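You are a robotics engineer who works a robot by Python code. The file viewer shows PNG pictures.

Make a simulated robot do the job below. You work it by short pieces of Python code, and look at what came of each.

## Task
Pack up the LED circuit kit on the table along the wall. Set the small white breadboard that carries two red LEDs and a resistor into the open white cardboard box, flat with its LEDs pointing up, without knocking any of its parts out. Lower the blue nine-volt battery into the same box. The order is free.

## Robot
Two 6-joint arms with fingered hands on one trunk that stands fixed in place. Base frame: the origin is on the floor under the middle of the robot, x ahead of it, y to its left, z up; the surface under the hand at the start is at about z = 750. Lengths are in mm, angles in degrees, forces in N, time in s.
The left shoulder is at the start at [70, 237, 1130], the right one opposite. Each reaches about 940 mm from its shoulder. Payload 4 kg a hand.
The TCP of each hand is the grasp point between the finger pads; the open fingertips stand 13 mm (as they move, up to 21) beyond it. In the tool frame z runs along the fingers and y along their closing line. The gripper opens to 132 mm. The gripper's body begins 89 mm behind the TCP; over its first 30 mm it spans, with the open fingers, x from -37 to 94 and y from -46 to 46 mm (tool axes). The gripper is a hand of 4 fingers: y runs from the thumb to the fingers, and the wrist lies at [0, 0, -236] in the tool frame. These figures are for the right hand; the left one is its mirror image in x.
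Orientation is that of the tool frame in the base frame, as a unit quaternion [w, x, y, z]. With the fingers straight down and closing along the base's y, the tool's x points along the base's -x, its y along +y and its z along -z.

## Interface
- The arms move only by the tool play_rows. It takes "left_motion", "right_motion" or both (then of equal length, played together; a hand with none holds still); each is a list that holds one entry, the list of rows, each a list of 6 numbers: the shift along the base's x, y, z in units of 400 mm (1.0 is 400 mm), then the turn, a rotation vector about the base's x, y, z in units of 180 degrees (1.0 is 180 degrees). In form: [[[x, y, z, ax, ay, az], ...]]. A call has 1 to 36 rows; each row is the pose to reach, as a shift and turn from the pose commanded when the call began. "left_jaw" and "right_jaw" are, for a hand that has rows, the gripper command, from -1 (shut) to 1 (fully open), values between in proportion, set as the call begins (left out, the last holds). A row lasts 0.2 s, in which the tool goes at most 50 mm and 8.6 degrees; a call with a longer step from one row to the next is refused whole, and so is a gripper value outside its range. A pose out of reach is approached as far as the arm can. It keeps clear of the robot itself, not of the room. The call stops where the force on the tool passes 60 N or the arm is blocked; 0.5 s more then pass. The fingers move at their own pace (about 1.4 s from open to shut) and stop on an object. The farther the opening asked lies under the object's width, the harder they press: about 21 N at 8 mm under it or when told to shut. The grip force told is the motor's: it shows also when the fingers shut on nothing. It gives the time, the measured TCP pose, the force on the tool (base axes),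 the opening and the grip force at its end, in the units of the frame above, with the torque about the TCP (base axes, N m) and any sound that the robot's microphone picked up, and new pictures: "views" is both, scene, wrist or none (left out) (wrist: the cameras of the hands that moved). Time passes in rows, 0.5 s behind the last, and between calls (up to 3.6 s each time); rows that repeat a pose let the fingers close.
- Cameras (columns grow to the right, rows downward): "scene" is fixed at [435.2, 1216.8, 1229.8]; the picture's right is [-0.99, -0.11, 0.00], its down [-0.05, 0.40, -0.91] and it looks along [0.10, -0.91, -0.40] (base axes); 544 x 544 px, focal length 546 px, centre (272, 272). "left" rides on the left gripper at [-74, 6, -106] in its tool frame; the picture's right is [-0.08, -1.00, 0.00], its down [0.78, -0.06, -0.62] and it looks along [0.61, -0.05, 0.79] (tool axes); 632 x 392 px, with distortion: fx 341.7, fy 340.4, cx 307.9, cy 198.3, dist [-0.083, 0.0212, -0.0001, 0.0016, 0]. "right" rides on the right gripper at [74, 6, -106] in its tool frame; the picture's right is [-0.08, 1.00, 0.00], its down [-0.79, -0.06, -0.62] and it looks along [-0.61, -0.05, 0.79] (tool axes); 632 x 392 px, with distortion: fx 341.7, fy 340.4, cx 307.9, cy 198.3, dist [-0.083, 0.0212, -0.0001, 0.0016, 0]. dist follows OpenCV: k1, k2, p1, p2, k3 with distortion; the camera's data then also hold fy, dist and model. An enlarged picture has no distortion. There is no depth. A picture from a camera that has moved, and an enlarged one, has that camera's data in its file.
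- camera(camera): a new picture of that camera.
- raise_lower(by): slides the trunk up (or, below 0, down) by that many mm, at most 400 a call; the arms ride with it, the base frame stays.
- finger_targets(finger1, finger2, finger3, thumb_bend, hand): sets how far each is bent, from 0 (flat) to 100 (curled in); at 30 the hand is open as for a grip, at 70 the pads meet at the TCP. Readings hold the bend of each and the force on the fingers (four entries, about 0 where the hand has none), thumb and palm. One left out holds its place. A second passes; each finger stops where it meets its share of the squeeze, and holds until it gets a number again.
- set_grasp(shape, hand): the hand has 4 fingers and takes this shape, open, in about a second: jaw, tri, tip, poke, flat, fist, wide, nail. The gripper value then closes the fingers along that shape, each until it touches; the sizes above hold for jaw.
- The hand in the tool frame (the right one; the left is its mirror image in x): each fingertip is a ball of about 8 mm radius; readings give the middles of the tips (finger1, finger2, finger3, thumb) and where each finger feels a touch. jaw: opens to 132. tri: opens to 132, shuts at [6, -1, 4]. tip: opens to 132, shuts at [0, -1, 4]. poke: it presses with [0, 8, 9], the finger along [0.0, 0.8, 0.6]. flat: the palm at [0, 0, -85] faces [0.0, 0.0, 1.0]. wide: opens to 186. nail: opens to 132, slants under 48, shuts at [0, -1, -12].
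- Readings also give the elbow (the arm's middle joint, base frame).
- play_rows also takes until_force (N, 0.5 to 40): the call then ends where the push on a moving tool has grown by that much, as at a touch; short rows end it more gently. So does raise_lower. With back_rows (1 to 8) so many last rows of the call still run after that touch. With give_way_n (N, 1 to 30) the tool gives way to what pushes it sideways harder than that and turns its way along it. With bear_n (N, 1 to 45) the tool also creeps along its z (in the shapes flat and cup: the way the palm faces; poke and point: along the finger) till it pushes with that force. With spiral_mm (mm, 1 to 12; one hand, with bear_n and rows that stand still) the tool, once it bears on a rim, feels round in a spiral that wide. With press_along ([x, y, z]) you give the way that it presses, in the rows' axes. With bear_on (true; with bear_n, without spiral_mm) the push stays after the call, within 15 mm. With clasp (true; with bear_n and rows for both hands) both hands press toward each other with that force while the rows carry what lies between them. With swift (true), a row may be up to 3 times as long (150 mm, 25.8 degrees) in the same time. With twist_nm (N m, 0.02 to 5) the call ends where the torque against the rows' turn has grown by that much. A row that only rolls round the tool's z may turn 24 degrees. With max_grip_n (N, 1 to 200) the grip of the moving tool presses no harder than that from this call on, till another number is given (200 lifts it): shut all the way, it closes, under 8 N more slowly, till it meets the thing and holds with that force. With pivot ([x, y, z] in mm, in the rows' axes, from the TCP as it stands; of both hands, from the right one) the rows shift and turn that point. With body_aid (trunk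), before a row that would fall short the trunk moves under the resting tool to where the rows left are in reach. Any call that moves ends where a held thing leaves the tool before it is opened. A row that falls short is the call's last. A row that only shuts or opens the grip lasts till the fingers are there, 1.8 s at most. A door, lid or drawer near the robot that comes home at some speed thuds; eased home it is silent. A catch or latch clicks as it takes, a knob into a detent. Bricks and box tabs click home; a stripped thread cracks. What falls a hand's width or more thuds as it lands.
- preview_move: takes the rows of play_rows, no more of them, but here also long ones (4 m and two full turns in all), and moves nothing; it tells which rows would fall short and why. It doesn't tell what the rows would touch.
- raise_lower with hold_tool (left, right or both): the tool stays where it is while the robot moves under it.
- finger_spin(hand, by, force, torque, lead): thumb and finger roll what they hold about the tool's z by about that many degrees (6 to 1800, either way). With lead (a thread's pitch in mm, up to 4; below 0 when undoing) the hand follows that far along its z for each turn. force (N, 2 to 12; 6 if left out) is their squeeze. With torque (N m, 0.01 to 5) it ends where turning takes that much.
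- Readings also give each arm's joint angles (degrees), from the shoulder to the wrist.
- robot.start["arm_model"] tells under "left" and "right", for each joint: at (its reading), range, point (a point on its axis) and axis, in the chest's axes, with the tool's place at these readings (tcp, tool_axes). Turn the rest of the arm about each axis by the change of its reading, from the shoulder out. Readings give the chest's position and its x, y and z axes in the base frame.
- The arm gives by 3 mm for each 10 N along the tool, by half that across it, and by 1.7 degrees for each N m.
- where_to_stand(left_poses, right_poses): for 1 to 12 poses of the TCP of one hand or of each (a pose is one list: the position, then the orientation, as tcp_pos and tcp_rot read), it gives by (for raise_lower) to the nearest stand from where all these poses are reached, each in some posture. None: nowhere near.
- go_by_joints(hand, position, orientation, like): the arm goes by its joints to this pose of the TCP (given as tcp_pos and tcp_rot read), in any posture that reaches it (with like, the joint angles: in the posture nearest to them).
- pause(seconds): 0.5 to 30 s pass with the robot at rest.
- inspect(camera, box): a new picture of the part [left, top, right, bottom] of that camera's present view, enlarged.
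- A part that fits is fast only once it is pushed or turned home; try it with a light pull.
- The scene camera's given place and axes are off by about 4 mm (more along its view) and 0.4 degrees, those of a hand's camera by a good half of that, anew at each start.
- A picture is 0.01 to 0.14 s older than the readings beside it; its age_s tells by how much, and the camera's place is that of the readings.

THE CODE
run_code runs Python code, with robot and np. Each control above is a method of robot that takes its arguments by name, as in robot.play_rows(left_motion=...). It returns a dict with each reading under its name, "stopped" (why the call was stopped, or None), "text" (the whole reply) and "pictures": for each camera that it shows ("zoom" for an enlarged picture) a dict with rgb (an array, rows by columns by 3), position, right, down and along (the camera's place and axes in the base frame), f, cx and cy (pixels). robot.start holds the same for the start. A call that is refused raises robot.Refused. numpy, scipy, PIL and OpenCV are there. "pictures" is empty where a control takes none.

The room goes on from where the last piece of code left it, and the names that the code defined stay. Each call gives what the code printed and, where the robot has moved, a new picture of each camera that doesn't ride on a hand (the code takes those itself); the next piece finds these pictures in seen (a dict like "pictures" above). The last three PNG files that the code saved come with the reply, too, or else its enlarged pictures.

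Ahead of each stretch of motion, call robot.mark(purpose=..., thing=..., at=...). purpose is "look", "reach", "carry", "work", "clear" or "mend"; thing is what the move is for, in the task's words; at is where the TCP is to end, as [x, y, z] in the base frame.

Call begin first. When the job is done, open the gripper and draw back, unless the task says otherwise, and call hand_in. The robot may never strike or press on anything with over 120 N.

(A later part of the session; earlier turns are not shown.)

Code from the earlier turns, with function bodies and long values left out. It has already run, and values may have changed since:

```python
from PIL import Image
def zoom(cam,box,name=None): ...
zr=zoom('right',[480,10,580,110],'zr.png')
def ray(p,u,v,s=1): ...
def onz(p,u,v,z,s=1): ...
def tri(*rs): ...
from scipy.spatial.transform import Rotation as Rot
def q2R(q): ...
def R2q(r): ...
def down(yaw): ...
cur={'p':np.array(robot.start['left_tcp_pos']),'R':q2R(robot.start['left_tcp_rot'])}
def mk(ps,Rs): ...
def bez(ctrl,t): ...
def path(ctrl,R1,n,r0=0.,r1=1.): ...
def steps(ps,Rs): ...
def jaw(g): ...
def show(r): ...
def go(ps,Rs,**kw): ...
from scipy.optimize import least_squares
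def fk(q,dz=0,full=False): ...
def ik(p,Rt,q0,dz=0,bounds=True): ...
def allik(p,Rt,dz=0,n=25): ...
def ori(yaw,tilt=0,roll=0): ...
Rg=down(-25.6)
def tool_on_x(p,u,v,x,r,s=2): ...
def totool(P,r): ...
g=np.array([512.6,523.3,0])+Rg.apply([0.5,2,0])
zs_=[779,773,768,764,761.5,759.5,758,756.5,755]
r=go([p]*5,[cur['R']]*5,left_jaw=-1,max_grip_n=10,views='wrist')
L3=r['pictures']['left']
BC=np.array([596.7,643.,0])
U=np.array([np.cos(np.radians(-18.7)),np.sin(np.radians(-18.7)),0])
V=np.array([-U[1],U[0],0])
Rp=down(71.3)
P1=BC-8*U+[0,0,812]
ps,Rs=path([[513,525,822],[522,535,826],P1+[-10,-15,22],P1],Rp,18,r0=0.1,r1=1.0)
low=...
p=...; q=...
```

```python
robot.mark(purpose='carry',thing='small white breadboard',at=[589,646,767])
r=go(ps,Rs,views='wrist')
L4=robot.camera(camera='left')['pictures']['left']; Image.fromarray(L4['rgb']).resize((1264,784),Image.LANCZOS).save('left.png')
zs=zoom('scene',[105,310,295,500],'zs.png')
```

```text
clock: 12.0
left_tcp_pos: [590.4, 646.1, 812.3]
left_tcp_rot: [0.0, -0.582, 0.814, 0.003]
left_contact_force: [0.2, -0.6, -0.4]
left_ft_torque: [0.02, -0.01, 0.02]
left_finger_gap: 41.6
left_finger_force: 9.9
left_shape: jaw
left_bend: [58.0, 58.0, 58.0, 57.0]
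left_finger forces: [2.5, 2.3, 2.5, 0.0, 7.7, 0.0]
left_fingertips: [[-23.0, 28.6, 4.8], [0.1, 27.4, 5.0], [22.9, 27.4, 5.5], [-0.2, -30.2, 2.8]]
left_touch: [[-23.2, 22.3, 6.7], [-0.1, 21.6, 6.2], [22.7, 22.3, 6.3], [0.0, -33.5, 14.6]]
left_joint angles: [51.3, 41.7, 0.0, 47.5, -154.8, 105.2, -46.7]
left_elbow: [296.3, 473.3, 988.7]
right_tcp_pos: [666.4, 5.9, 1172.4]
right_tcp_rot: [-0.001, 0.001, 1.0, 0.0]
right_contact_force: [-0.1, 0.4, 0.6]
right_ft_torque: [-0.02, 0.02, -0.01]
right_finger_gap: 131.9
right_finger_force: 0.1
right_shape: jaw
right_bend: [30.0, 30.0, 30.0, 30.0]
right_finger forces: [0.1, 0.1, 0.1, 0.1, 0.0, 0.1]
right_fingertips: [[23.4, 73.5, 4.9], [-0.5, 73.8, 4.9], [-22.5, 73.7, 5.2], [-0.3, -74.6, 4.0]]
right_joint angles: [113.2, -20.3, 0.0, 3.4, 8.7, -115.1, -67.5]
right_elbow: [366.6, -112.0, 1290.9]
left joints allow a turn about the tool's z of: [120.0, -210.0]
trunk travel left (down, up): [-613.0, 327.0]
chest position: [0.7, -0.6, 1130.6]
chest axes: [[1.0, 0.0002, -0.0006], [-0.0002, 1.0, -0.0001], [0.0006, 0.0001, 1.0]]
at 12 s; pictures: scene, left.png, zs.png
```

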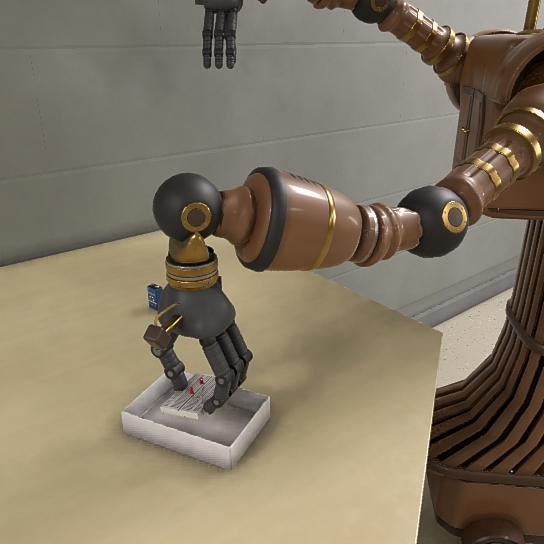

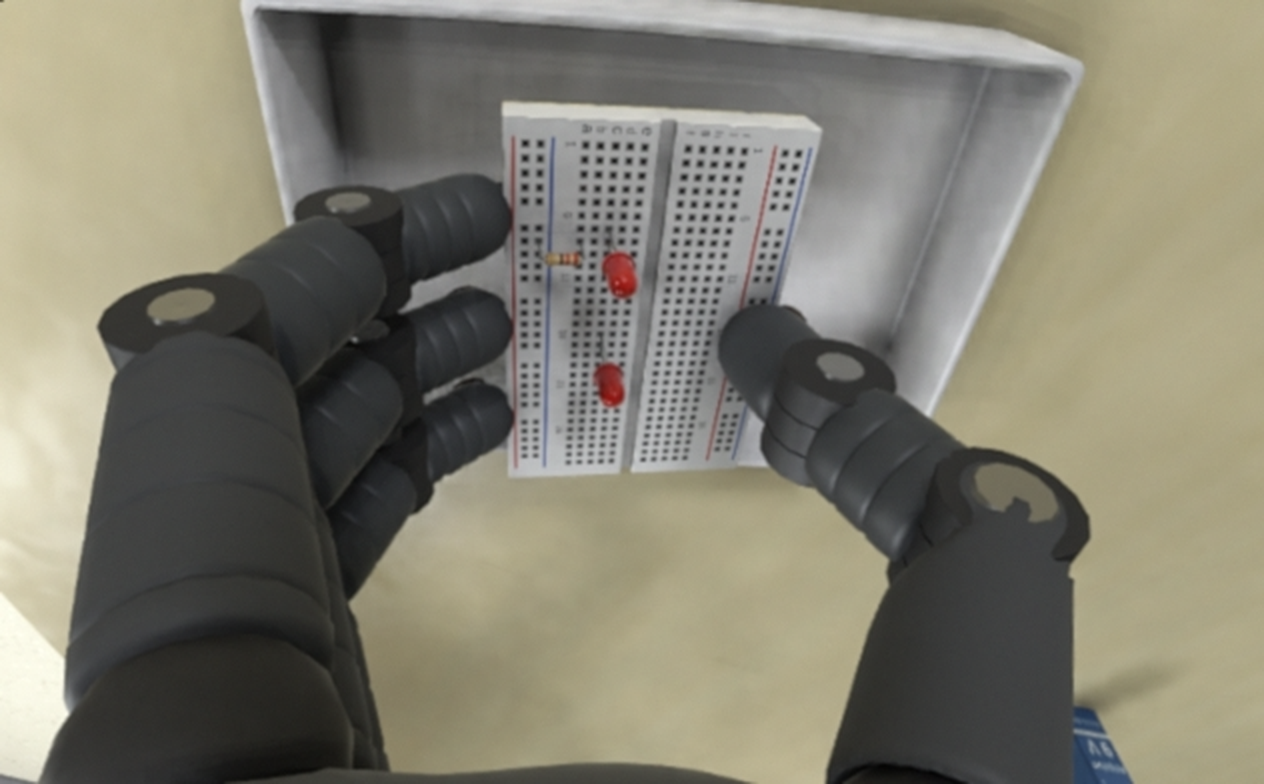

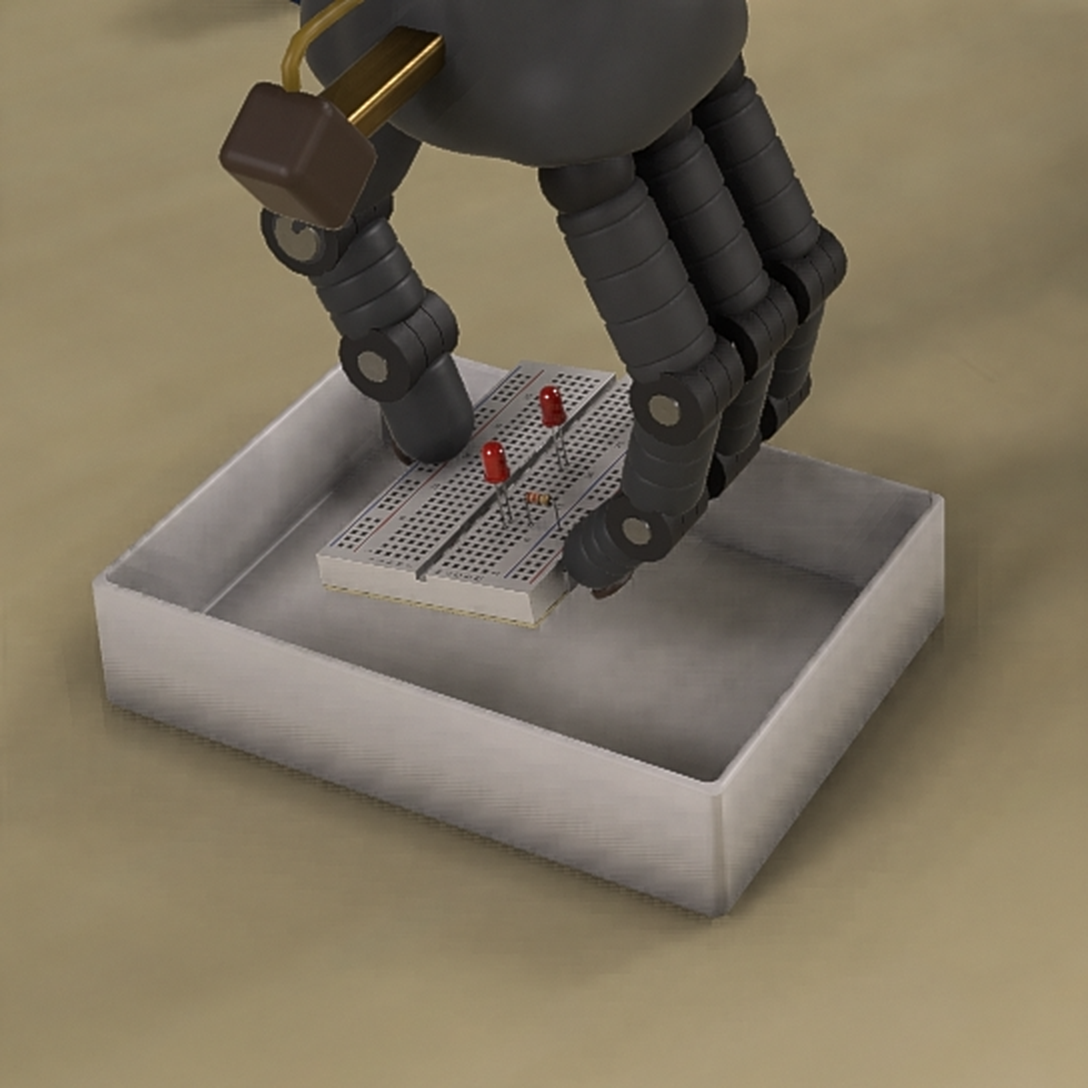

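```python
def proj(p,X,s=2):
    d=np.atleast_2d(X)-p['position']; z=d@p['along']; a=d@p['right']/z; b=d@p['down']/z
    if p.get('dist') is not None:
        k1,k2,p1,p2,_=p['dist']; r2=a*a+b*b; k=1+k1*r2+k2*r2*r2
        a,b=a*k+2*p1*a*b+p2*(r2+2*a*a),b*k+p1*(r2+2*b*b)+2*p2*a*b
    return (np.c_[a*p['f']+p['cx'],b*p.get('fy',p['f'])+p['cy']]+0.5)*s-0.5
def pnp(p,M,uv,R0_,t0):
    f=lambda x:(proj(p,(R0_*Rot.from_rotvec(x[:3])).apply(M)+x[3:])-np.array(uv)).ravel()
    s=least_squares(f,np.r_[0,0,0,t0]); return np.degrees(s.x[:3]),s.x[3:],np.abs(s.fun).max()
M=np.array([[-41.25,27.5,0],[41.25,27.5,0],[41.25,-27.5,0],[-41.25,-27.5,0]])
a,t,e=pnp(L3,M,((474,113),(489,472),(722,484),(806,140)),Rg,[512,524,756]); print('at grasp',a,t,e)
a,t,e=pnp(L4,M,((503,115),(509,476),(736,467),(822,130)),Rp,[590,646,800]); print('now',a,t,totool(t,r),e)
C=(Rp*Rot.from_rotvec(np.radians(a))).apply(M)+t; print(C,(C-BC)@U,(C-BC)@V)
for Z in (781,785):
    W=np.array([onz(L4,*h,Z,2) for h in ((254,11),(1071,76),(922,410),(292,205),(750,464))]); print(Z,(W-BC)@U,(W-BC)@V)
```

```text
at grasp [-0.  -0.8 -0. ] [513.  524.5 756.3] 1.3216911135035616
now [-8.  -0.6  0.2] [595.  643.7 799.3] [ 0.9 -5.2 13. ] 0.9947007835360182
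[[582.6 691.5 803.5]
 [555.8 613.5 802.7]
 [607.4 595.8 795. ]
 [634.2 673.9 795.9]] [-28.9 -29.2  25.2  25.6] [ 41.4 -41.1 -41.2  41.3]
781 [-77.5  75.5  74.5 -77.6  33.4] [ 51.3  52.3 -30.3  13.8 -52.7]
785 [-75.6  72.9  71.9 -75.7  32.1] [ 52.   52.9 -27.2  15.5 -49. ]
at 12 s; pictures: none, as the robot has not moved
```

```python
bt=np.array([0.9,-5.2,11.])   # board top centre in the tool frame
b0=cur['p']+cur['R'].apply(bt)
ps=[];Rs=[]
for dz,ro in ((3,0.8),(8,2.2),(13,3.7),(18,5.1),(23,6.3),(28,7.1),(32,7.5),(35.5,7.5),(38,7.5),(40,7.5),(41.5,7.5),(43,7.5),(44.5,7.5)):
    Rr=cur['R']*Rot.from_euler('x',ro,degrees=True); ps.append(b0-[0,0,dz]-Rr.apply(bt)); Rs.append(Rr)
print(b0,ps[-1],(Rs[-1]*Rot.from_euler('x',-8,degrees=True)).apply([0,0,1.])*100)
r=go(ps,Rs,until_force=2.5)
L5=robot.camera(camera='left')['pictures']['left']; Image.fromarray(L5['rgb']).resize((1264,784),Image.LANCZOS).save('left.png')
zs=zoom('scene',[115,330,285,500],'zs.png')
```

```text
[593.8 643.  801. ] [587.8 646.  766.7] [  -0.8    0.3 -100. ]
clock: 15.0
left_tcp_pos: [588.2, 647.0, 771.4]
left_tcp_rot: [0.036, -0.58, 0.812, -0.049]
left_contact_force: [-0.6, 0.3, -0.4]
left_ft_torque: [0.02, -0.01, 0.01]
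left_finger_gap: 41.2
left_finger_force: 10.0
left_shape: jaw
left_bend: [58.0, 58.0, 58.0, 57.0]
left_finger forces: [2.8, 2.6, 2.8, 0.0, 8.4, 0.0]
left_fingertips: [[-23.0, 28.6, 4.8], [0.1, 27.4, 5.0], [22.9, 27.4, 5.5], [-0.2, -30.2, 2.8]]
left_touch: [[-23.2, 21.7, 5.7], [-0.2, 21.6, 5.6], [23.7, 22.6, 5.8], [0.3, -32.4, 14.0]]
left_joint angles: [42.2, 44.8, 0.0, 51.9, -142.8, 96.7, -44.5]
left_elbow: [265.2, 487.7, 962.9]
right_tcp_pos: [666.1, 5.9, 1172.5]
right_tcp_rot: [-0.001, 0.001, 1.0, 0.0]
right_contact_force: [0.6, 0.1, 0.3]
right_ft_torque: [-0.01, -0.02, 0.01]
right_finger_gap: 131.9
right_finger_force: 0.1
right_shape: jaw
right_bend: [30.0, 30.0, 30.0, 30.0]
right_finger forces: [0.1, 0.0, 0.0, 0.0, 0.0, 0.0]
right_fingertips: [[23.4, 73.5, 4.9], [-0.5, 73.8, 4.9], [-22.5, 73.7, 5.2], [-0.3, -74.6, 4.0]]
right_joint angles: [113.2, -20.3, 0.0, 3.4, 8.7, -115.1, -67.5]
right_elbow: [366.6, -112.0, 1290.9]
left joints allow a turn about the tool's z of: [120.0, -210.0]
trunk travel left (down, up): [-613.0, 327.0]
chest position: [0.5, -0.6, 1130.6]
chest axes: [[1.0, 0.0002, -0.0003], [-0.0002, 1.0, -0.0001], [0.0003, 0.0001, 1.0]]
stopped in row 12 (left hand): the force on the tool changed by as much as was asked; the commanded pose now lies on the row's line, as far along as the tool got
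at 15 s; pictures: scene, left.png, zs.png
```

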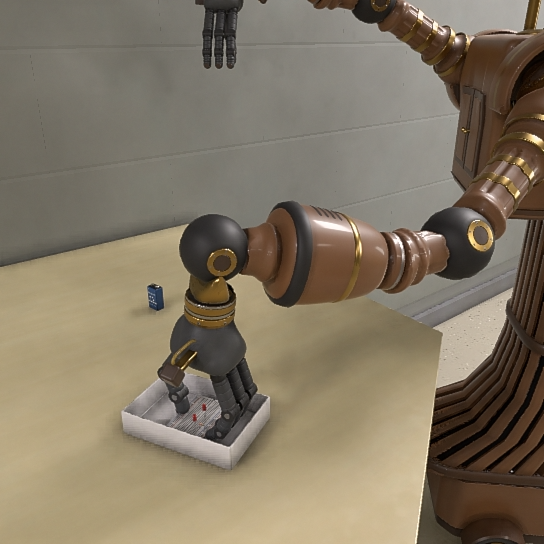

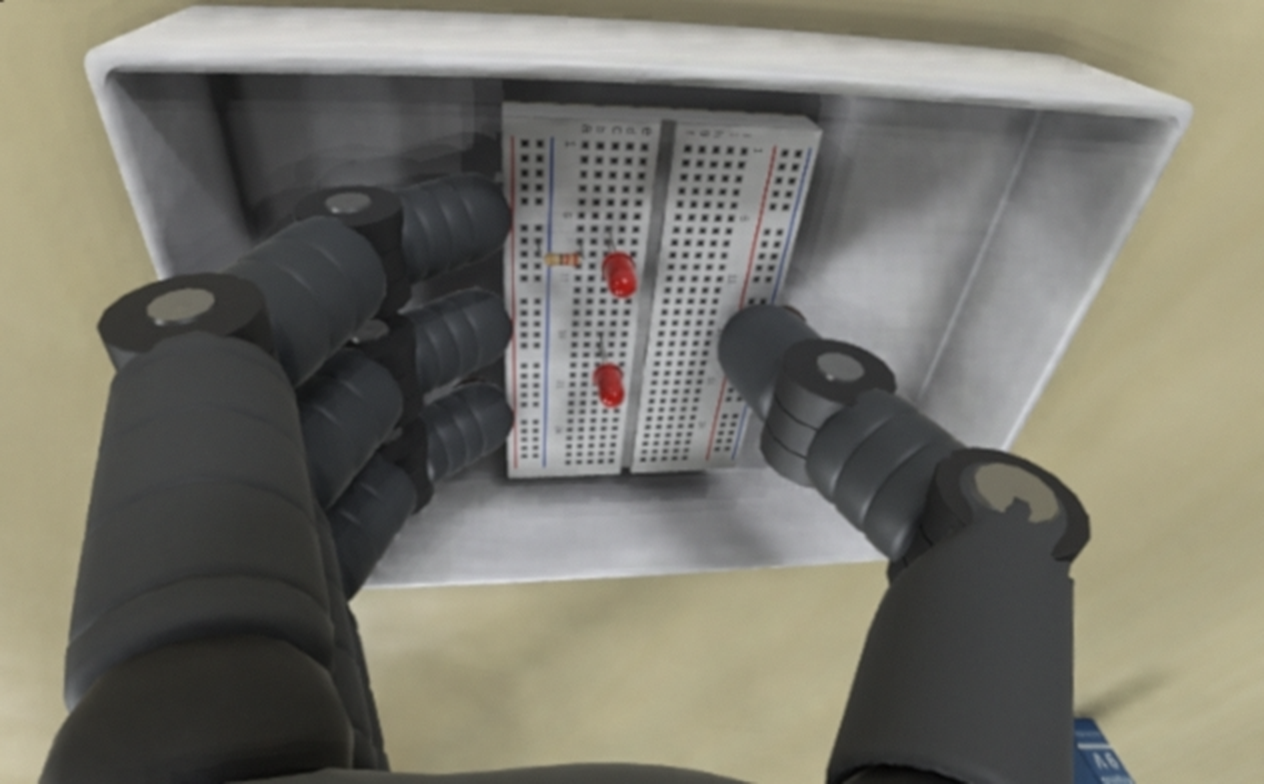

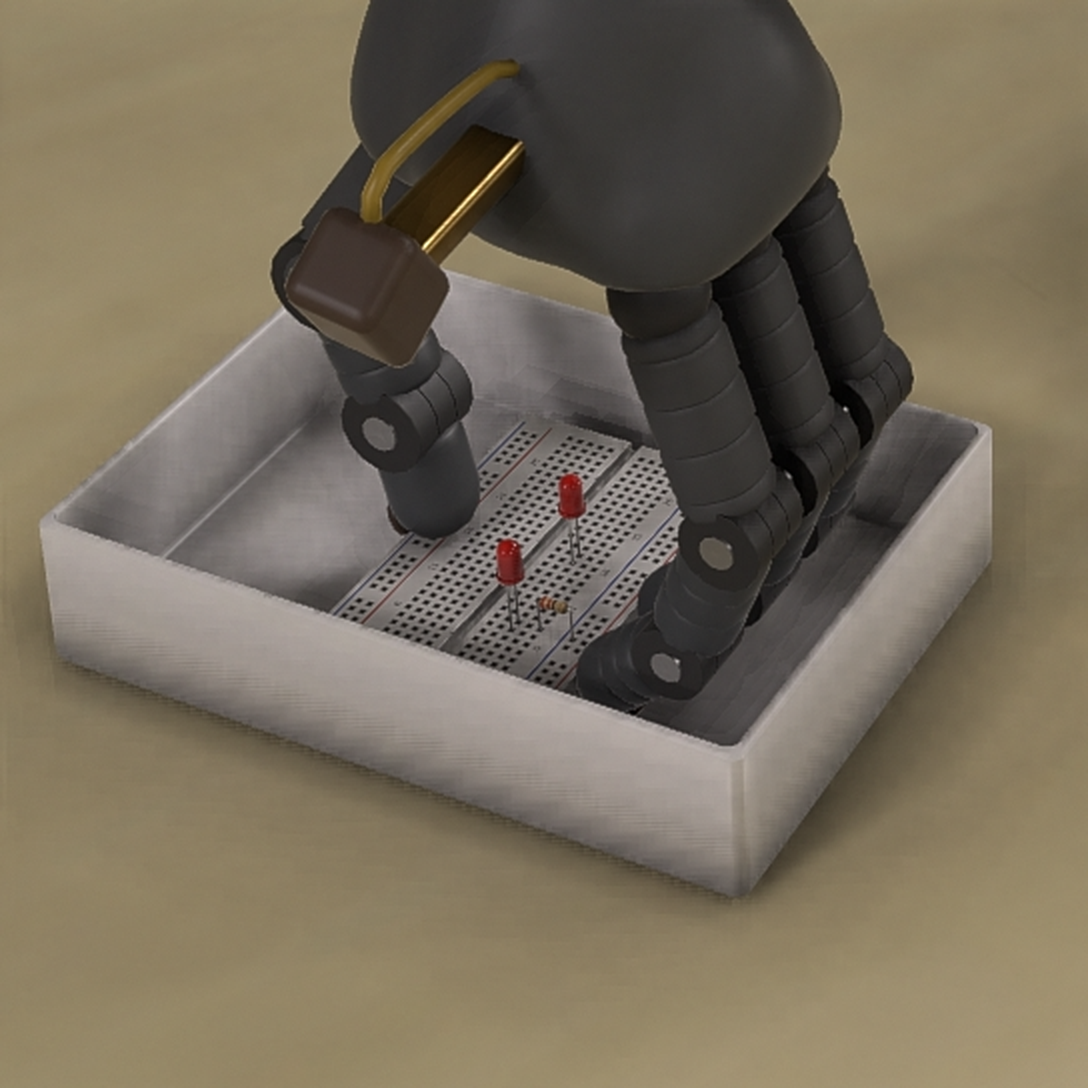

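```python
p0=cur['p'].copy(); Rr=cur['R']
robot.mark(purpose='clear',thing='small white breadboard',at=[float(p0[0]),float(p0[1]),820.])
dzs=(0.3,0.8,1.2,2,6,14,25,37,45,48)
r=go([p0+[0,0,d] for d in dzs],[Rr]*len(dzs),left_jaw=jaw(57))
L6=robot.camera(camera='left')['pictures']['left']; Image.fromarray(L6['rgb']).resize((1264,784),Image.LANCZOS).save('left.png')
zs=zoom('scene',[115,330,285,500],'zs.png')
```

```text
clock: 18.2
left_tcp_pos: [589.3, 646.2, 820.5]
left_tcp_rot: [0.037, -0.58, 0.812, -0.05]
left_contact_force: [0.0, -0.5, 1.4]
left_ft_torque: [0.01, 0.02, -0.01]
left_finger_gap: 56.7
left_finger_force: 0.0
left_shape: jaw
left_bend: [53.0, 53.0, 53.0, 53.0]
left_finger forces: [0.0, 0.0, 0.1, 0.0, 0.0, 0.1]
left_fingertips: [[-22.9, 36.6, 5.1], [0.1, 35.3, 5.4], [23.3, 36.2, 4.2], [0.2, -38.0, 3.8]]
left_joint angles: [45.0, 46.3, 0.0, 55.2, -142.6, 102.4, -43.3]
left_elbow: [268.6, 494.7, 977.9]
right_tcp_pos: [666.2, 5.9, 1172.5]
right_tcp_rot: [-0.001, 0.001, 1.0, 0.0]
right_contact_force: [-0.5, -0.3, -0.6]
right_ft_torque: [0.0, 0.0, 0.0]
right_finger_gap: 131.9
right_finger_force: 0.1
right_shape: jaw
right_bend: [30.0, 30.0, 30.0, 30.0]
right_finger forces: [0.1, 0.0, 0.0, 0.1, 0.1, 0.0]
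right_fingertips: [[23.4, 73.5, 4.9], [-0.5, 73.8, 4.9], [-22.5, 73.7, 5.2], [-0.3, -74.6, 4.0]]
right_joint angles: [113.2, -20.3, 0.0, 3.4, 8.7, -115.1, -67.5]
right_elbow: [366.6, -112.0, 1290.9]
left joints allow a turn about the tool's z of: [130.0, -210.0]
trunk travel left (down, up): [-613.0, 327.0]
chest position: [0.5, -0.6, 1130.6]
chest axes: [[1.0, 0.0002, -0.0004], [-0.0002, 1.0, -0.0001], [0.0004, 0.0001, 1.0]]
at 18 s; pictures: scene, left.png, zs.png
```

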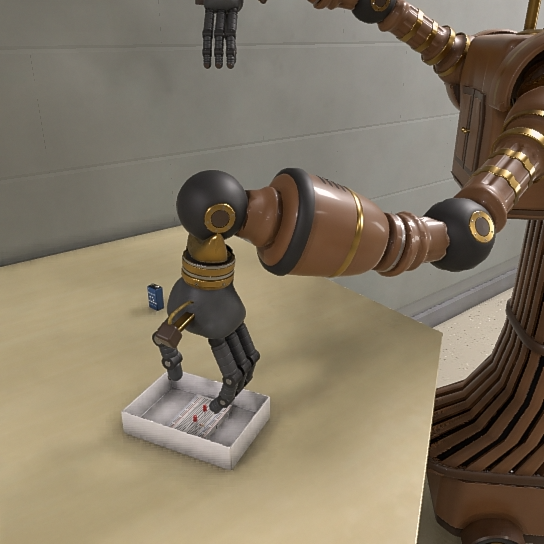

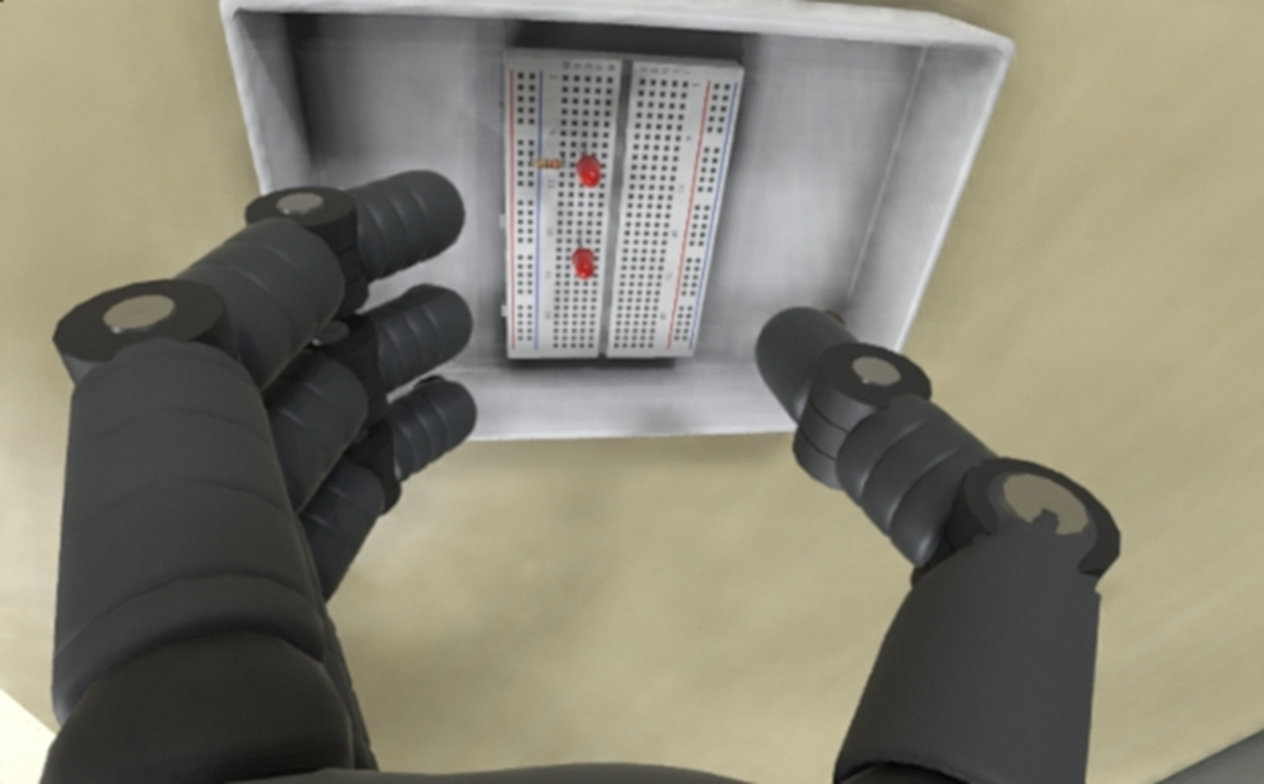

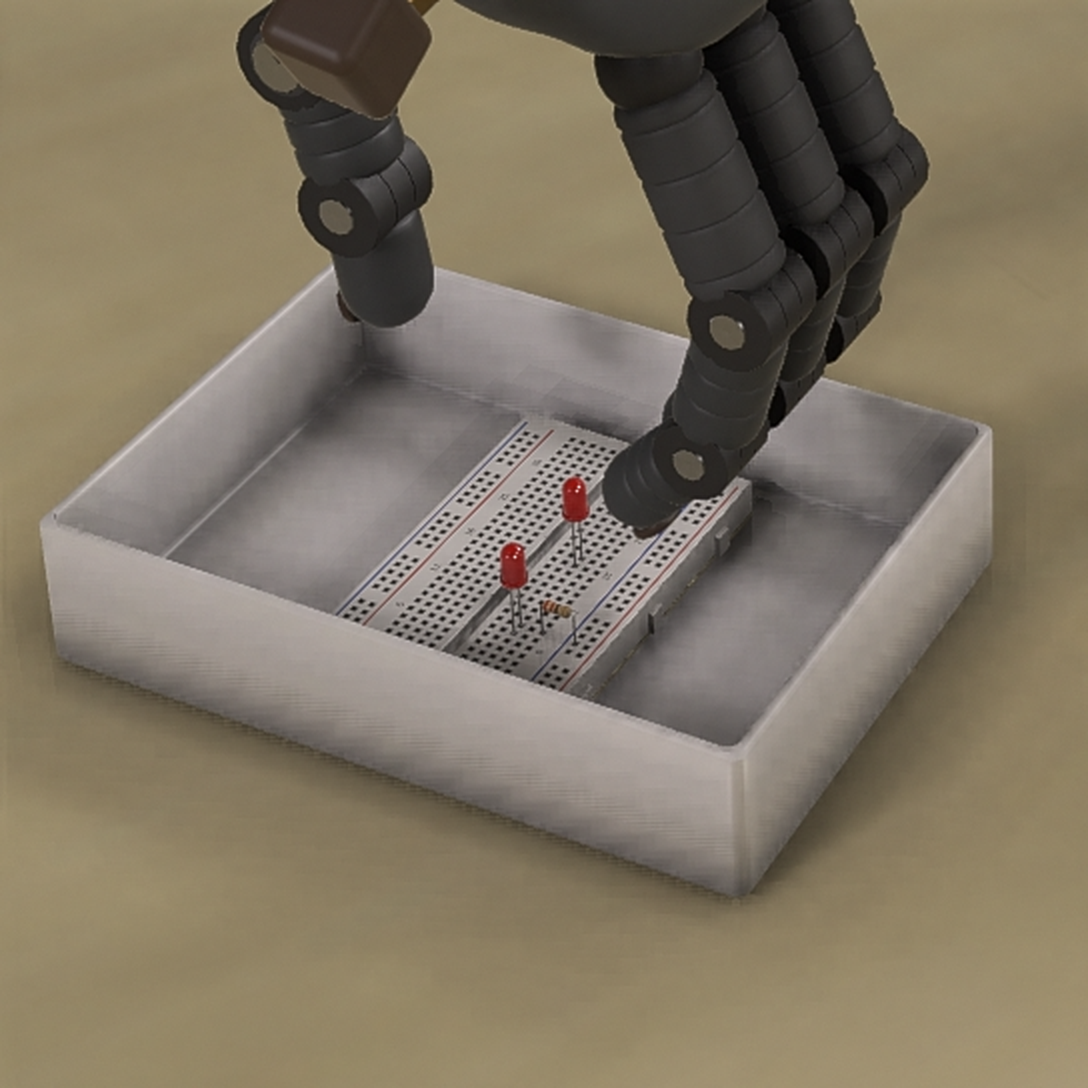

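```python
a,t,e=pnp(L6,M,((506,54),(507,357),(693,354),(744,68)),Rp,[590,646,760]); C=(Rp*Rot.from_rotvec(np.radians(a))).apply(M)+t; print(a,t,e,(C-BC)@U,(C-BC)@V)
Rb=ori(-34.4,-22); BAT=np.array([753,328.5,0])
Ph=BAT+[0,0,790]-Rb.apply([0,0,70])
ps,Rs=path([[595,630,865],Ph+[-25,60,25],Ph],Rb,19,r0=0.05)
print(Ph,steps(ps,Rs))
q=np.array(r['left_joint angles']); Q=[]
for p,Rr in zip(ps,Rs):
    q,e=ik(p,Rr,q,0,False); Q.append(q)
print(np.min(Q,0),np.max(Q,0))
pv=robot.preview_move(left_motion=mk(ps,Rs))['text']; print(pv)
if pv.startswith('every row'):
    robot.mark(purpose='reach',thing='blue nine-volt battery',at=[753,328.5,788])
    r=go(ps,Rs)
    r=robot.set_grasp(shape='tip',hand='left'); show(r)
    L7=robot.camera(camera='left')['pictures']['left']; Image.fromarray(L7['rgb']).resize((1264,784),Image.LANCZOS).save('left.png')
    zs=zoom('scene',[75,170,245,340],'zs.png')
```

```text
[-1.  -0.8  0.5] [594.9 643.4 759.4] 1.5355168308889233 [-28.9 -29.7  25.3  26. ] [ 41.3 -41.2 -41.7  40.8]
[731.4 343.3 854.9] (np.float64(28.675394901164072), np.float64(7.519349642068801))
[  43.6   18.     0.    55.3 -152.6  102.3 -126.2] [  49.4   46.4    0.    74.1 -141.1  106.8  -43.4]
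every row is in reach
left fingertips at the last pose, as now bent (base frame): [[771.0, 359.0, 859.0], [753.0, 371.0, 850.0], [736.0, 383.0, 842.0], [711.0, 310.0, 853.0]]
clock: 22.5
left_tcp_pos: [729.2, 340.1, 856.9]
left_tcp_rot: [0.181, 0.293, 0.937, -0.059]
left_contact_force: [-0.6, -0.4, -0.2]
left_ft_torque: [0.01, -0.03, -0.02]
left_finger_gap: 56.7
left_finger_force: 0.1
left_shape: jaw
left_bend: [53.0, 53.0, 53.0, 53.0]
left_finger forces: [0.0, 0.1, 0.0, 0.0, 0.1, 0.0]
left_fingertips: [[-22.9, 36.6, 5.1], [0.1, 35.3, 5.4], [23.3, 36.2, 4.2], [0.2, -38.0, 3.8]]
left_joint angles: [49.4, 17.9, 0.0, 69.5, -151.8, 102.7, -126.2]
left_elbow: [347.0, 346.1, 931.3]
right_tcp_pos: [663.1, 5.9, 1174.4]
right_tcp_rot: [0.0, 0.002, 1.0, 0.0]
right_contact_force: [-0.2, -0.1, 1.1]
right_ft_torque: [0.02, -0.05, 0.03]
right_finger_gap: 131.9
right_finger_force: 0.1
right_shape: jaw
right_bend: [30.0, 30.0, 30.0, 30.0]
right_finger forces: [0.1, 0.0, 0.0, 0.0, 0.1, 0.0]
right_fingertips: [[23.4, 73.5, 4.9], [-0.5, 73.8, 4.9], [-22.5, 73.7, 5.2], [-0.3, -74.6, 4.0]]
right_joint angles: [113.0, -20.4, 0.0, 4.0, 8.7, -115.4, -67.4]
right_elbow: [366.7, -112.3, 1291.9]
left joints allow a turn about the tool's z of: [40.0, -290.0]
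trunk travel left (down, up): [-613.0, 327.0]
chest position: [-2.2, -0.4, 1130.7]
chest axes: [[1.0, -0.0014, 0.0011], [0.0014, 1.0, 0.0003], [-0.0011, -0.0003, 1.0]]
{'stopped': None, 'clock': 23.4, 'left_tcp_pos': [731.0, 343.0, 854.6], 'left_tcp_rot': [0.18, 0.292, 0.938, -0.059], 'left_contact_force': [0.1, 0.5, 0.2], 'left_ft_torque': [-0.01, -0.03, 0.01], 'left_finger_gap': 131.2, 'left_finger_force': 0.0, 'left_shape': 'tip', 'left_bend': [4.0, 30.0, 9.0, 32.0], 'left_finger forces': [0.1, 0.1, 0.0, 0.1, 0.0, 0.1], 'left_fingertips': [[-22.9, 100.5, -9.5], [-0.6, 72.7, 6.2], [23.0, 96.0, -7.3], [0.7, -71.2, 4.4]], 'left_joint angles': [49.5, 18.0, 0.0, 69.4, -151.8, 102.7, -126.2], 'left_elbow': [350.2, 344.7, 931.5]}
at 23 s; pictures: scene, left.png, zs.png
```

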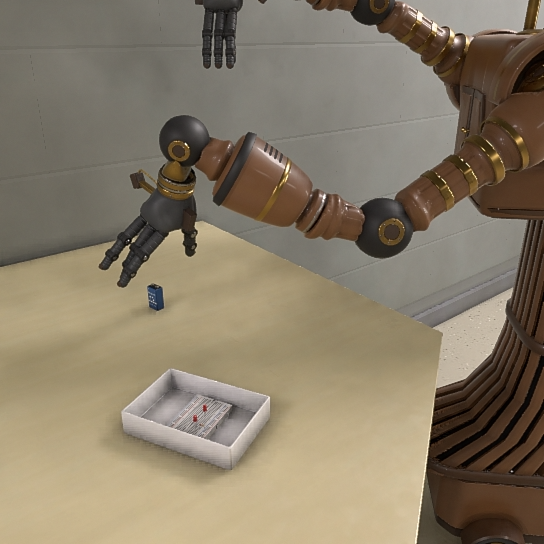

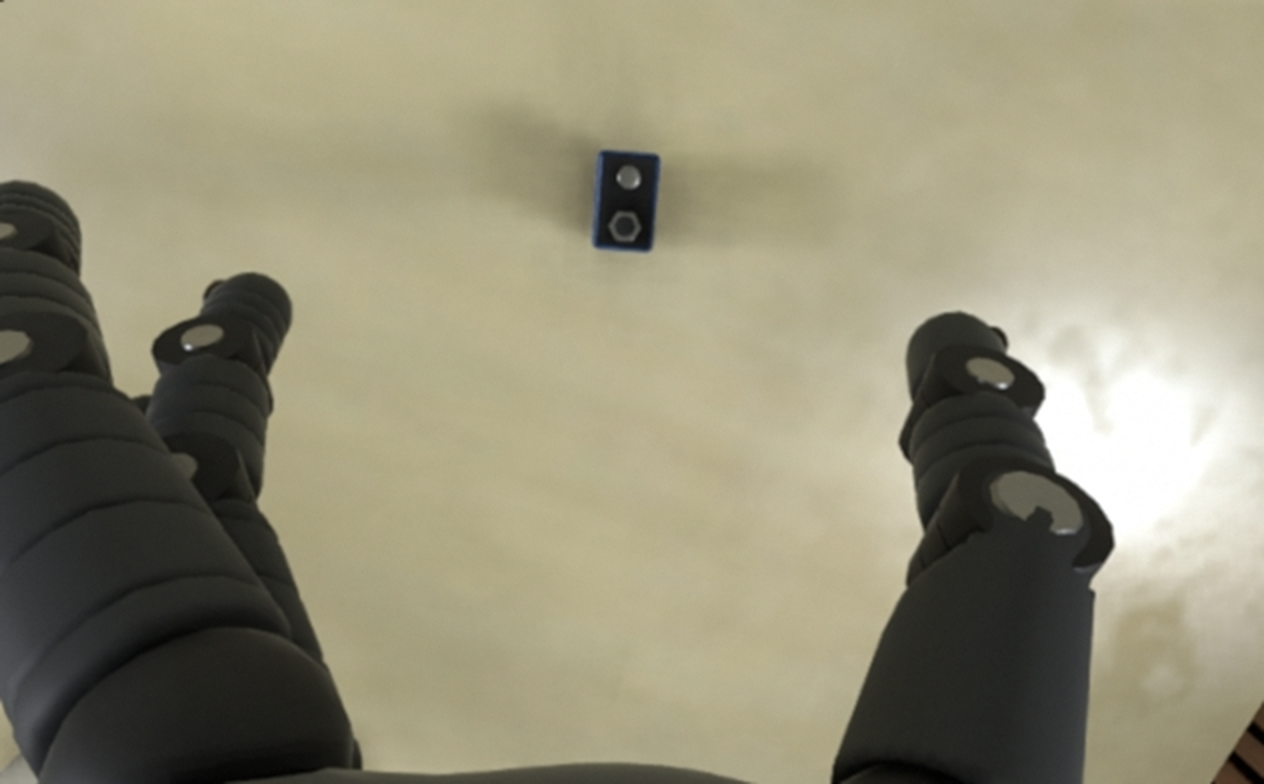

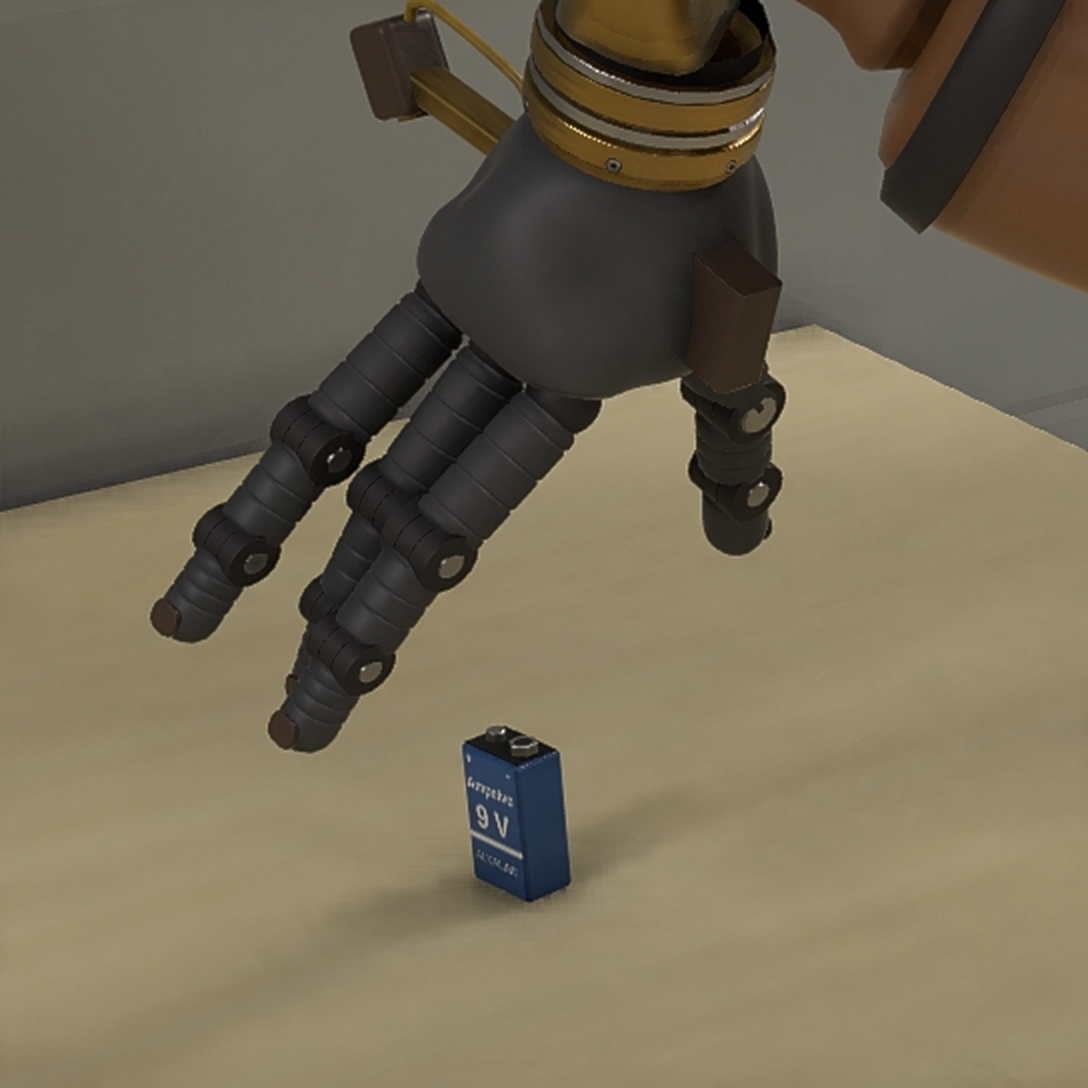

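```python
z7=zoom('left',[263,65,363,135],'z7.png')
T=np.array([onz(L7,*h,793,2) for h in ((598,150),(592,248),(653,252),(661,154))]); print(T,T.mean(0),[round(np.linalg.norm(T[i]-T[i-1]),1) for i in range(4)])
d=T[0]-T[1]+T[3]-T[2]; print(np.degrees(np.arctan2(d[1],d[0])))
print(onz(L7,628,177,796,2),onz(L7,625,227,796,2))
print(tri(ray(L7,628,177,2),ray(zr,664,453,2)),tri(ray(L7,625,227,2),ray(zr,724,392,2)))
```

```text
[[767.  324.8 793. ]
 [746.  339.2 793. ]
 [736.7 325.6 793. ]
 [757.8 311.1 793. ]] [751.9 325.2 793. ] [np.float64(16.5), np.float64(25.4), np.float64(16.5), np.float64(25.6)]
-34.42430702706651
[757.1 321.7 796. ] [746.5 328.8 796. ]
(array([756.5, 322.2, 799.8]), [0.6, 0.6]) (array([746. , 329.3, 800.1]), [0.8, 0.8])
at 23 s; pictures: z7.png
```

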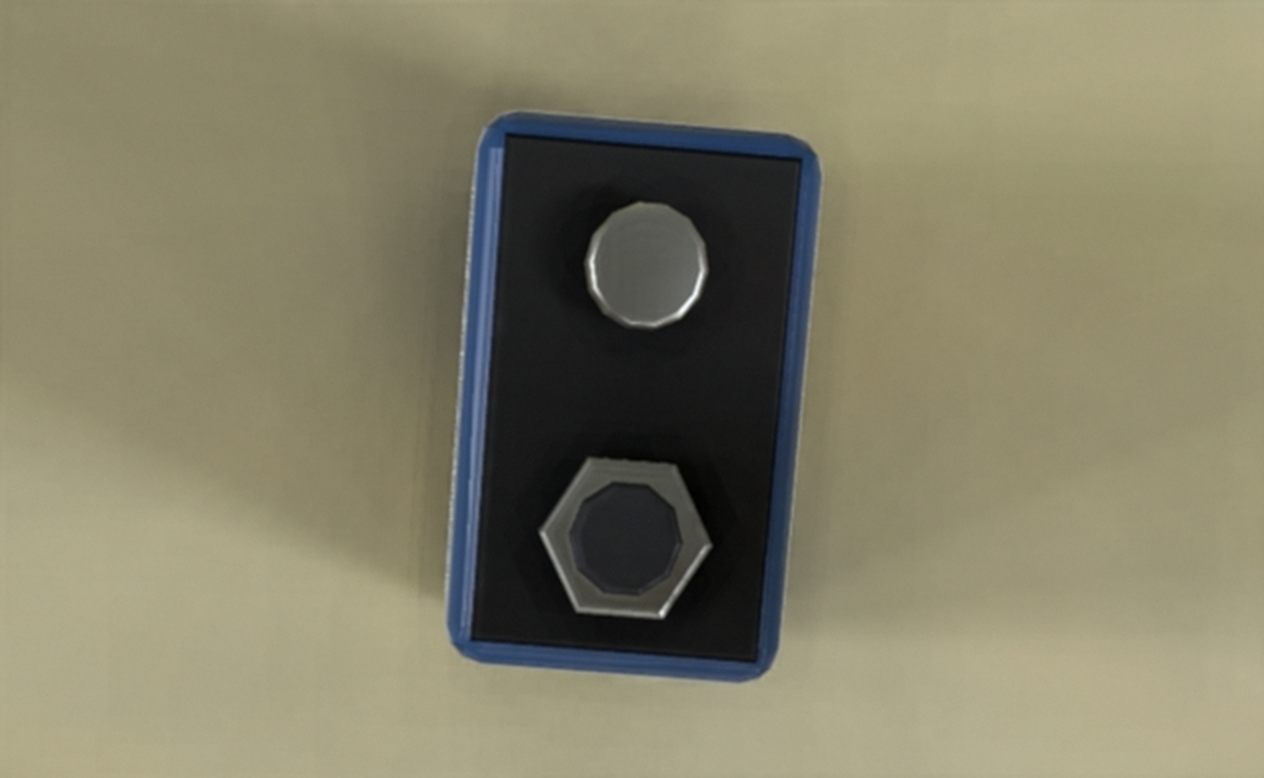

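```python
G=np.array([751.9,325.3,784])-Rb.apply([0,0,4.5])
ps,Rs=path([G-Rb.apply([0,0,30]),G],Rb,7)
r=go(ps,Rs,left_jaw=jaw(42))
L8=robot.camera(camera='left')['pictures']['left']; Image.fromarray(L8['rgb']).resize((1264,784),Image.LANCZOS).save('left.png')
zs=zoom('scene',[95,220,215,340],'zs.png')
```

```text
clock: 25.3
left_tcp_pos: [750.6, 324.0, 788.1]
left_tcp_rot: [0.18, 0.292, 0.938, -0.059]
left_contact_force: [-0.4, -0.1, -0.7]
left_ft_torque: [0.0, -0.01, 0.02]
left_finger_gap: 44.5
left_finger_force: 3.6
left_shape: tip
left_bend: [1.0, 58.0, 1.0, 55.0]
left_finger forces: [0.0, 0.0, 0.1, 0.0, 0.0, 0.0]
left_fingertips: [[-23.1, 102.1, -13.2], [-0.1, 26.9, 4.7], [23.5, 103.4, -11.9], [0.1, -34.9, 3.8]]
left_joint angles: [48.3, 14.5, 0.0, 60.6, -155.2, 93.1, -129.0]
left_elbow: [348.3, 327.9, 925.3]
right_tcp_pos: [665.8, 7.2, 1173.1]
right_tcp_rot: [-0.001, 0.001, 1.0, 0.0]
right_contact_force: [0.0, 0.5, -0.4]
right_ft_torque: [0.03, -0.02, 0.02]
right_finger_gap: 131.9
right_finger_force: 0.1
right_shape: jaw
right_bend: [30.0, 30.0, 30.0, 30.0]
right_finger forces: [0.0, 0.1, 0.0, 0.0, 0.0, 0.1]
right_fingertips: [[23.4, 73.5, 4.9], [-0.5, 73.8, 4.9], [-22.5, 73.7, 5.2], [-0.3, -74.6, 4.0]]
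right_joint angles: [112.9, -20.3, 0.0, 4.1, 8.6, -115.5, -67.5]
right_elbow: [368.0, -109.6, 1288.6]
left joints allow a turn about the tool's z of: [40.0, -300.0]
trunk travel left (down, up): [-613.0, 327.0]
chest position: [1.1, -1.4, 1131.1]
chest axes: [[1.0, -0.0002, -0.0004], [0.0002, 1.0, 0.0], [0.0004, 0.0, 1.0]]
at 25 s; pictures: scene, left.png, zs.png
```

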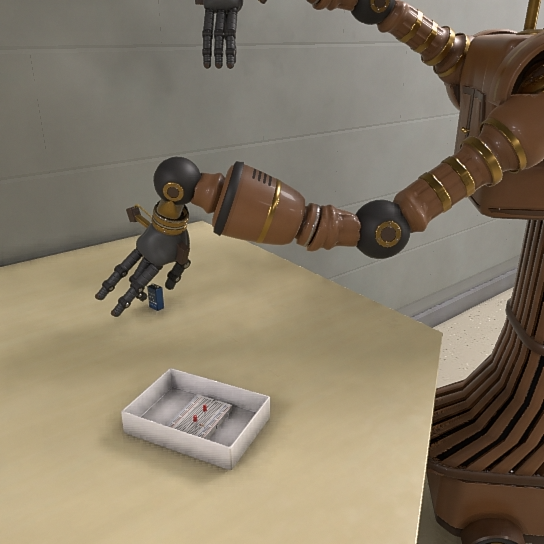

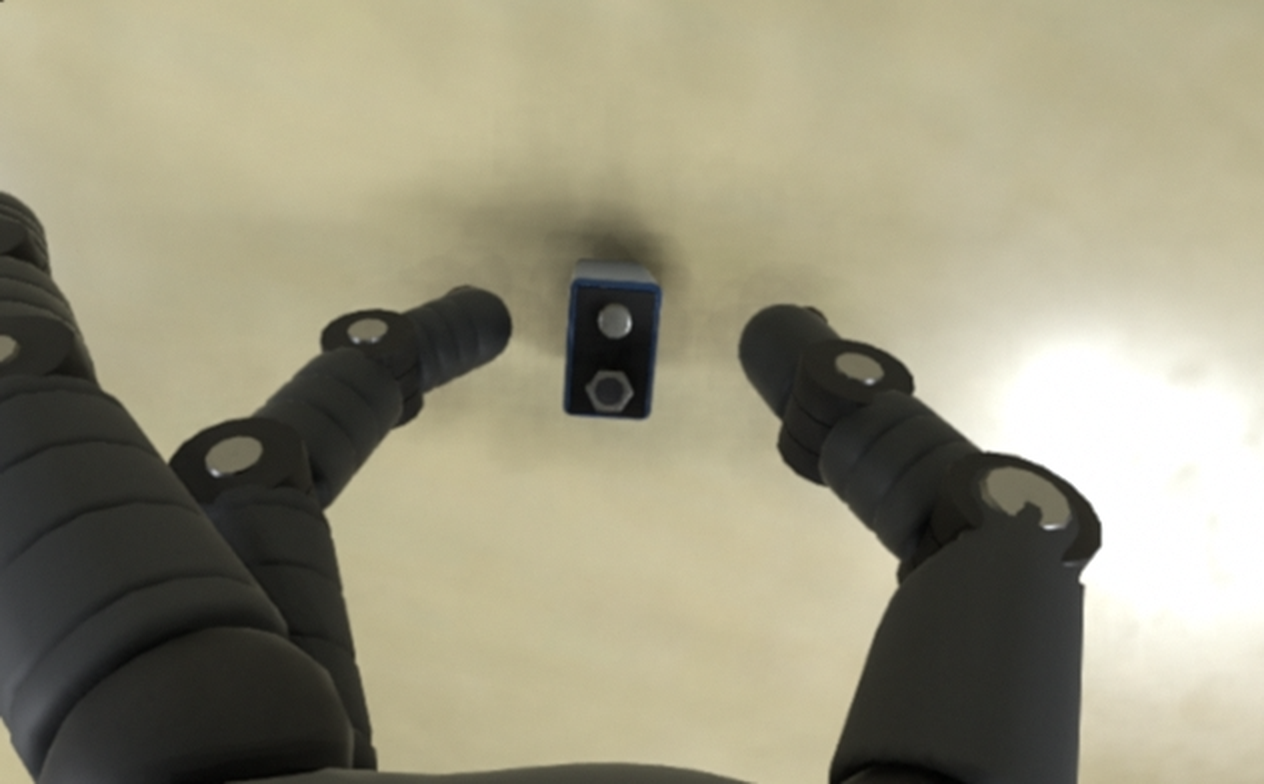

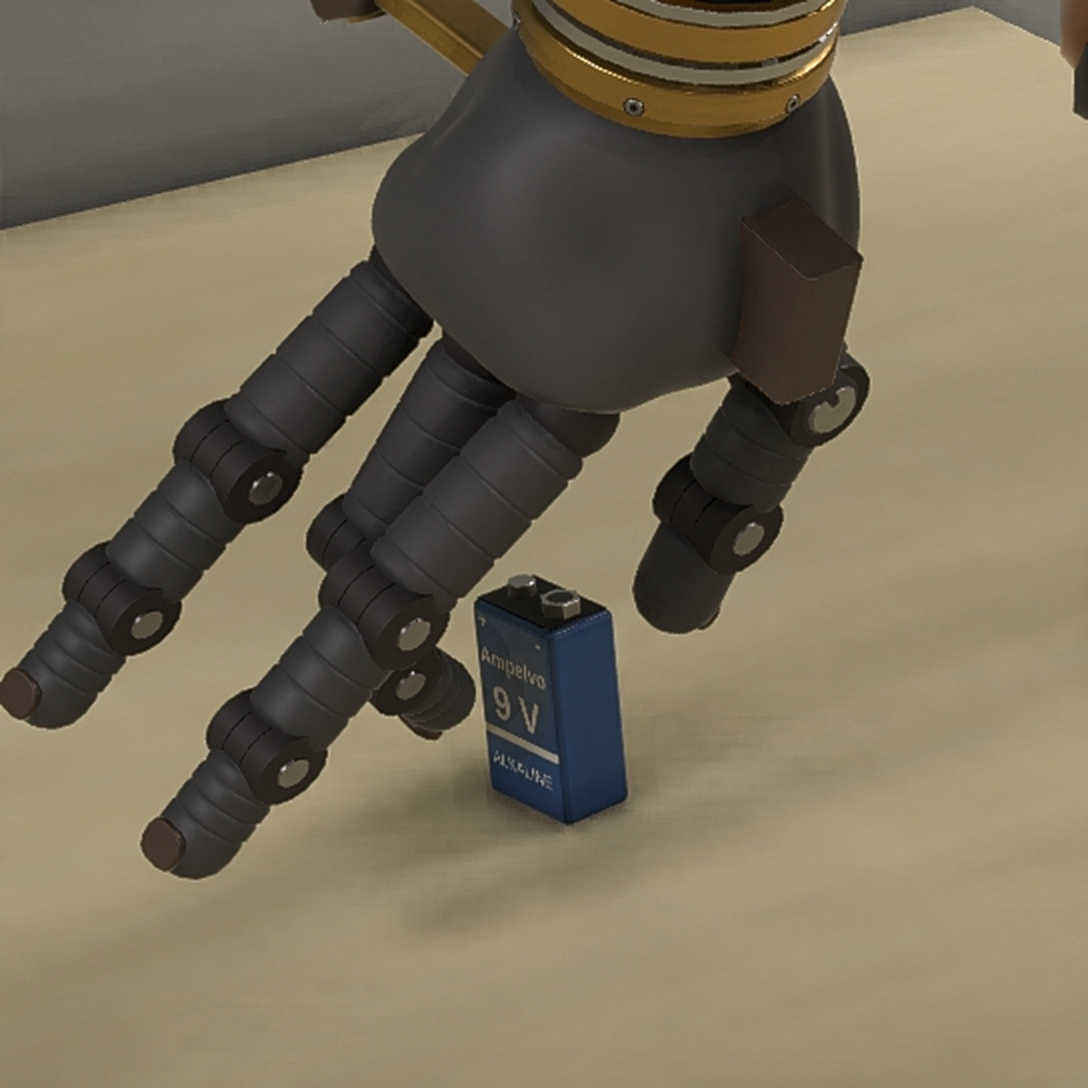

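```python
L9=robot.camera(camera='left')['pictures']['left']
T=np.array([onz(L8,*h,793,2) for h in ((571,277),(563,415),(651,420),(662,284))]); print(T.mean(0),[round(np.linalg.norm(T[i]-T[i-1]),1) for i in range(4)],L8['position'],L9['position'])
c=T.mean(0); c[2]=786-2.4
tb=Rb.inv().apply(c-cur['p']); print('battery in commanded tool frame',tb)
p=cur['p']+Rb.apply([0,np.clip(tb[1]-0.9+2,-2,2),0])
r=go([p]*5,[Rb]*5,left_jaw=-1,max_grip_n=10)
L9=robot.camera(camera='left')['pictures']['left']; Image.fromarray(L9['rgb']).resize((1264,784),Image.LANCZOS).save('left.png')
zs=zoom('scene',[95,220,215,340],'zs.png')
```

```text
[752.8 323.5 793. ] [np.float64(16.2), np.float64(25.7), np.float64(16.5), np.float64(25.5)] [777.8 313.  914.5] [777.8 313.  914.5]
battery in commanded tool frame [-1.4 -1.   5.5]
clock: 27.8
left_tcp_pos: [750.7, 324.1, 788.1]
left_tcp_rot: [0.18, 0.292, 0.938, -0.059]
left_contact_force: [-0.2, 0.2, -0.1]
left_mean force: [-0.16, 0.07, -0.17]
left_ft_torque: [-0.02, 0.01, 0.01]
left_finger_gap: 12.9
left_finger_force: 9.7
left_shape: tip
left_bend: [16.0, 68.0, 21.0, 64.0]
left_finger forces: [0.1, 9.0, 0.0, 0.0, 8.9, 0.0]
left_fingertips: [[-23.1, 87.6, -1.6], [0.2, 10.8, 5.3], [23.0, 84.3, 0.9], [-0.6, -18.2, 2.4]]
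left_touch: [-, [-0.1, 5.6, 5.0], -, [0.2, -10.7, 2.9]]
left_joint angles: [48.3, 14.5, 0.0, 60.6, -155.2, 93.1, -129.0]
left_elbow: [348.3, 327.9, 925.3]
right_tcp_pos: [665.9, 7.2, 1173.1]
right_tcp_rot: [-0.001, 0.001, 1.0, 0.0]
right_contact_force: [1.2, 0.4, -0.1]
right_mean force: [0.06, -0.15, 0.11]
right_ft_torque: [0.01, 0.01, 0.0]
right_finger_gap: 131.9
right_finger_force: 0.0
right_shape: jaw
right_bend: [30.0, 30.0, 30.0, 30.0]
right_finger forces: [0.0, 0.0, 0.0, 0.0, 0.0, 0.0]
right_fingertips: [[23.4, 73.5, 4.9], [-0.5, 73.8, 4.9], [-22.5, 73.7, 5.2], [-0.3, -74.6, 4.0]]
right_joint angles: [112.9, -20.3, 0.0, 4.1, 8.6, -115.5, -67.5]
right_elbow: [368.0, -109.6, 1288.6]
left joints allow a turn about the tool's z of: [40.0, -300.0]
trunk travel left (down, up): [-613.0, 327.0]
chest position: [1.2, -1.4, 1131.1]
chest axes: [[1.0, -0.0002, -0.0005], [0.0002, 1.0, -0.0001], [0.0005, 0.0001, 1.0]]
at 28 s; pictures: scene, left.png, zs.png
```

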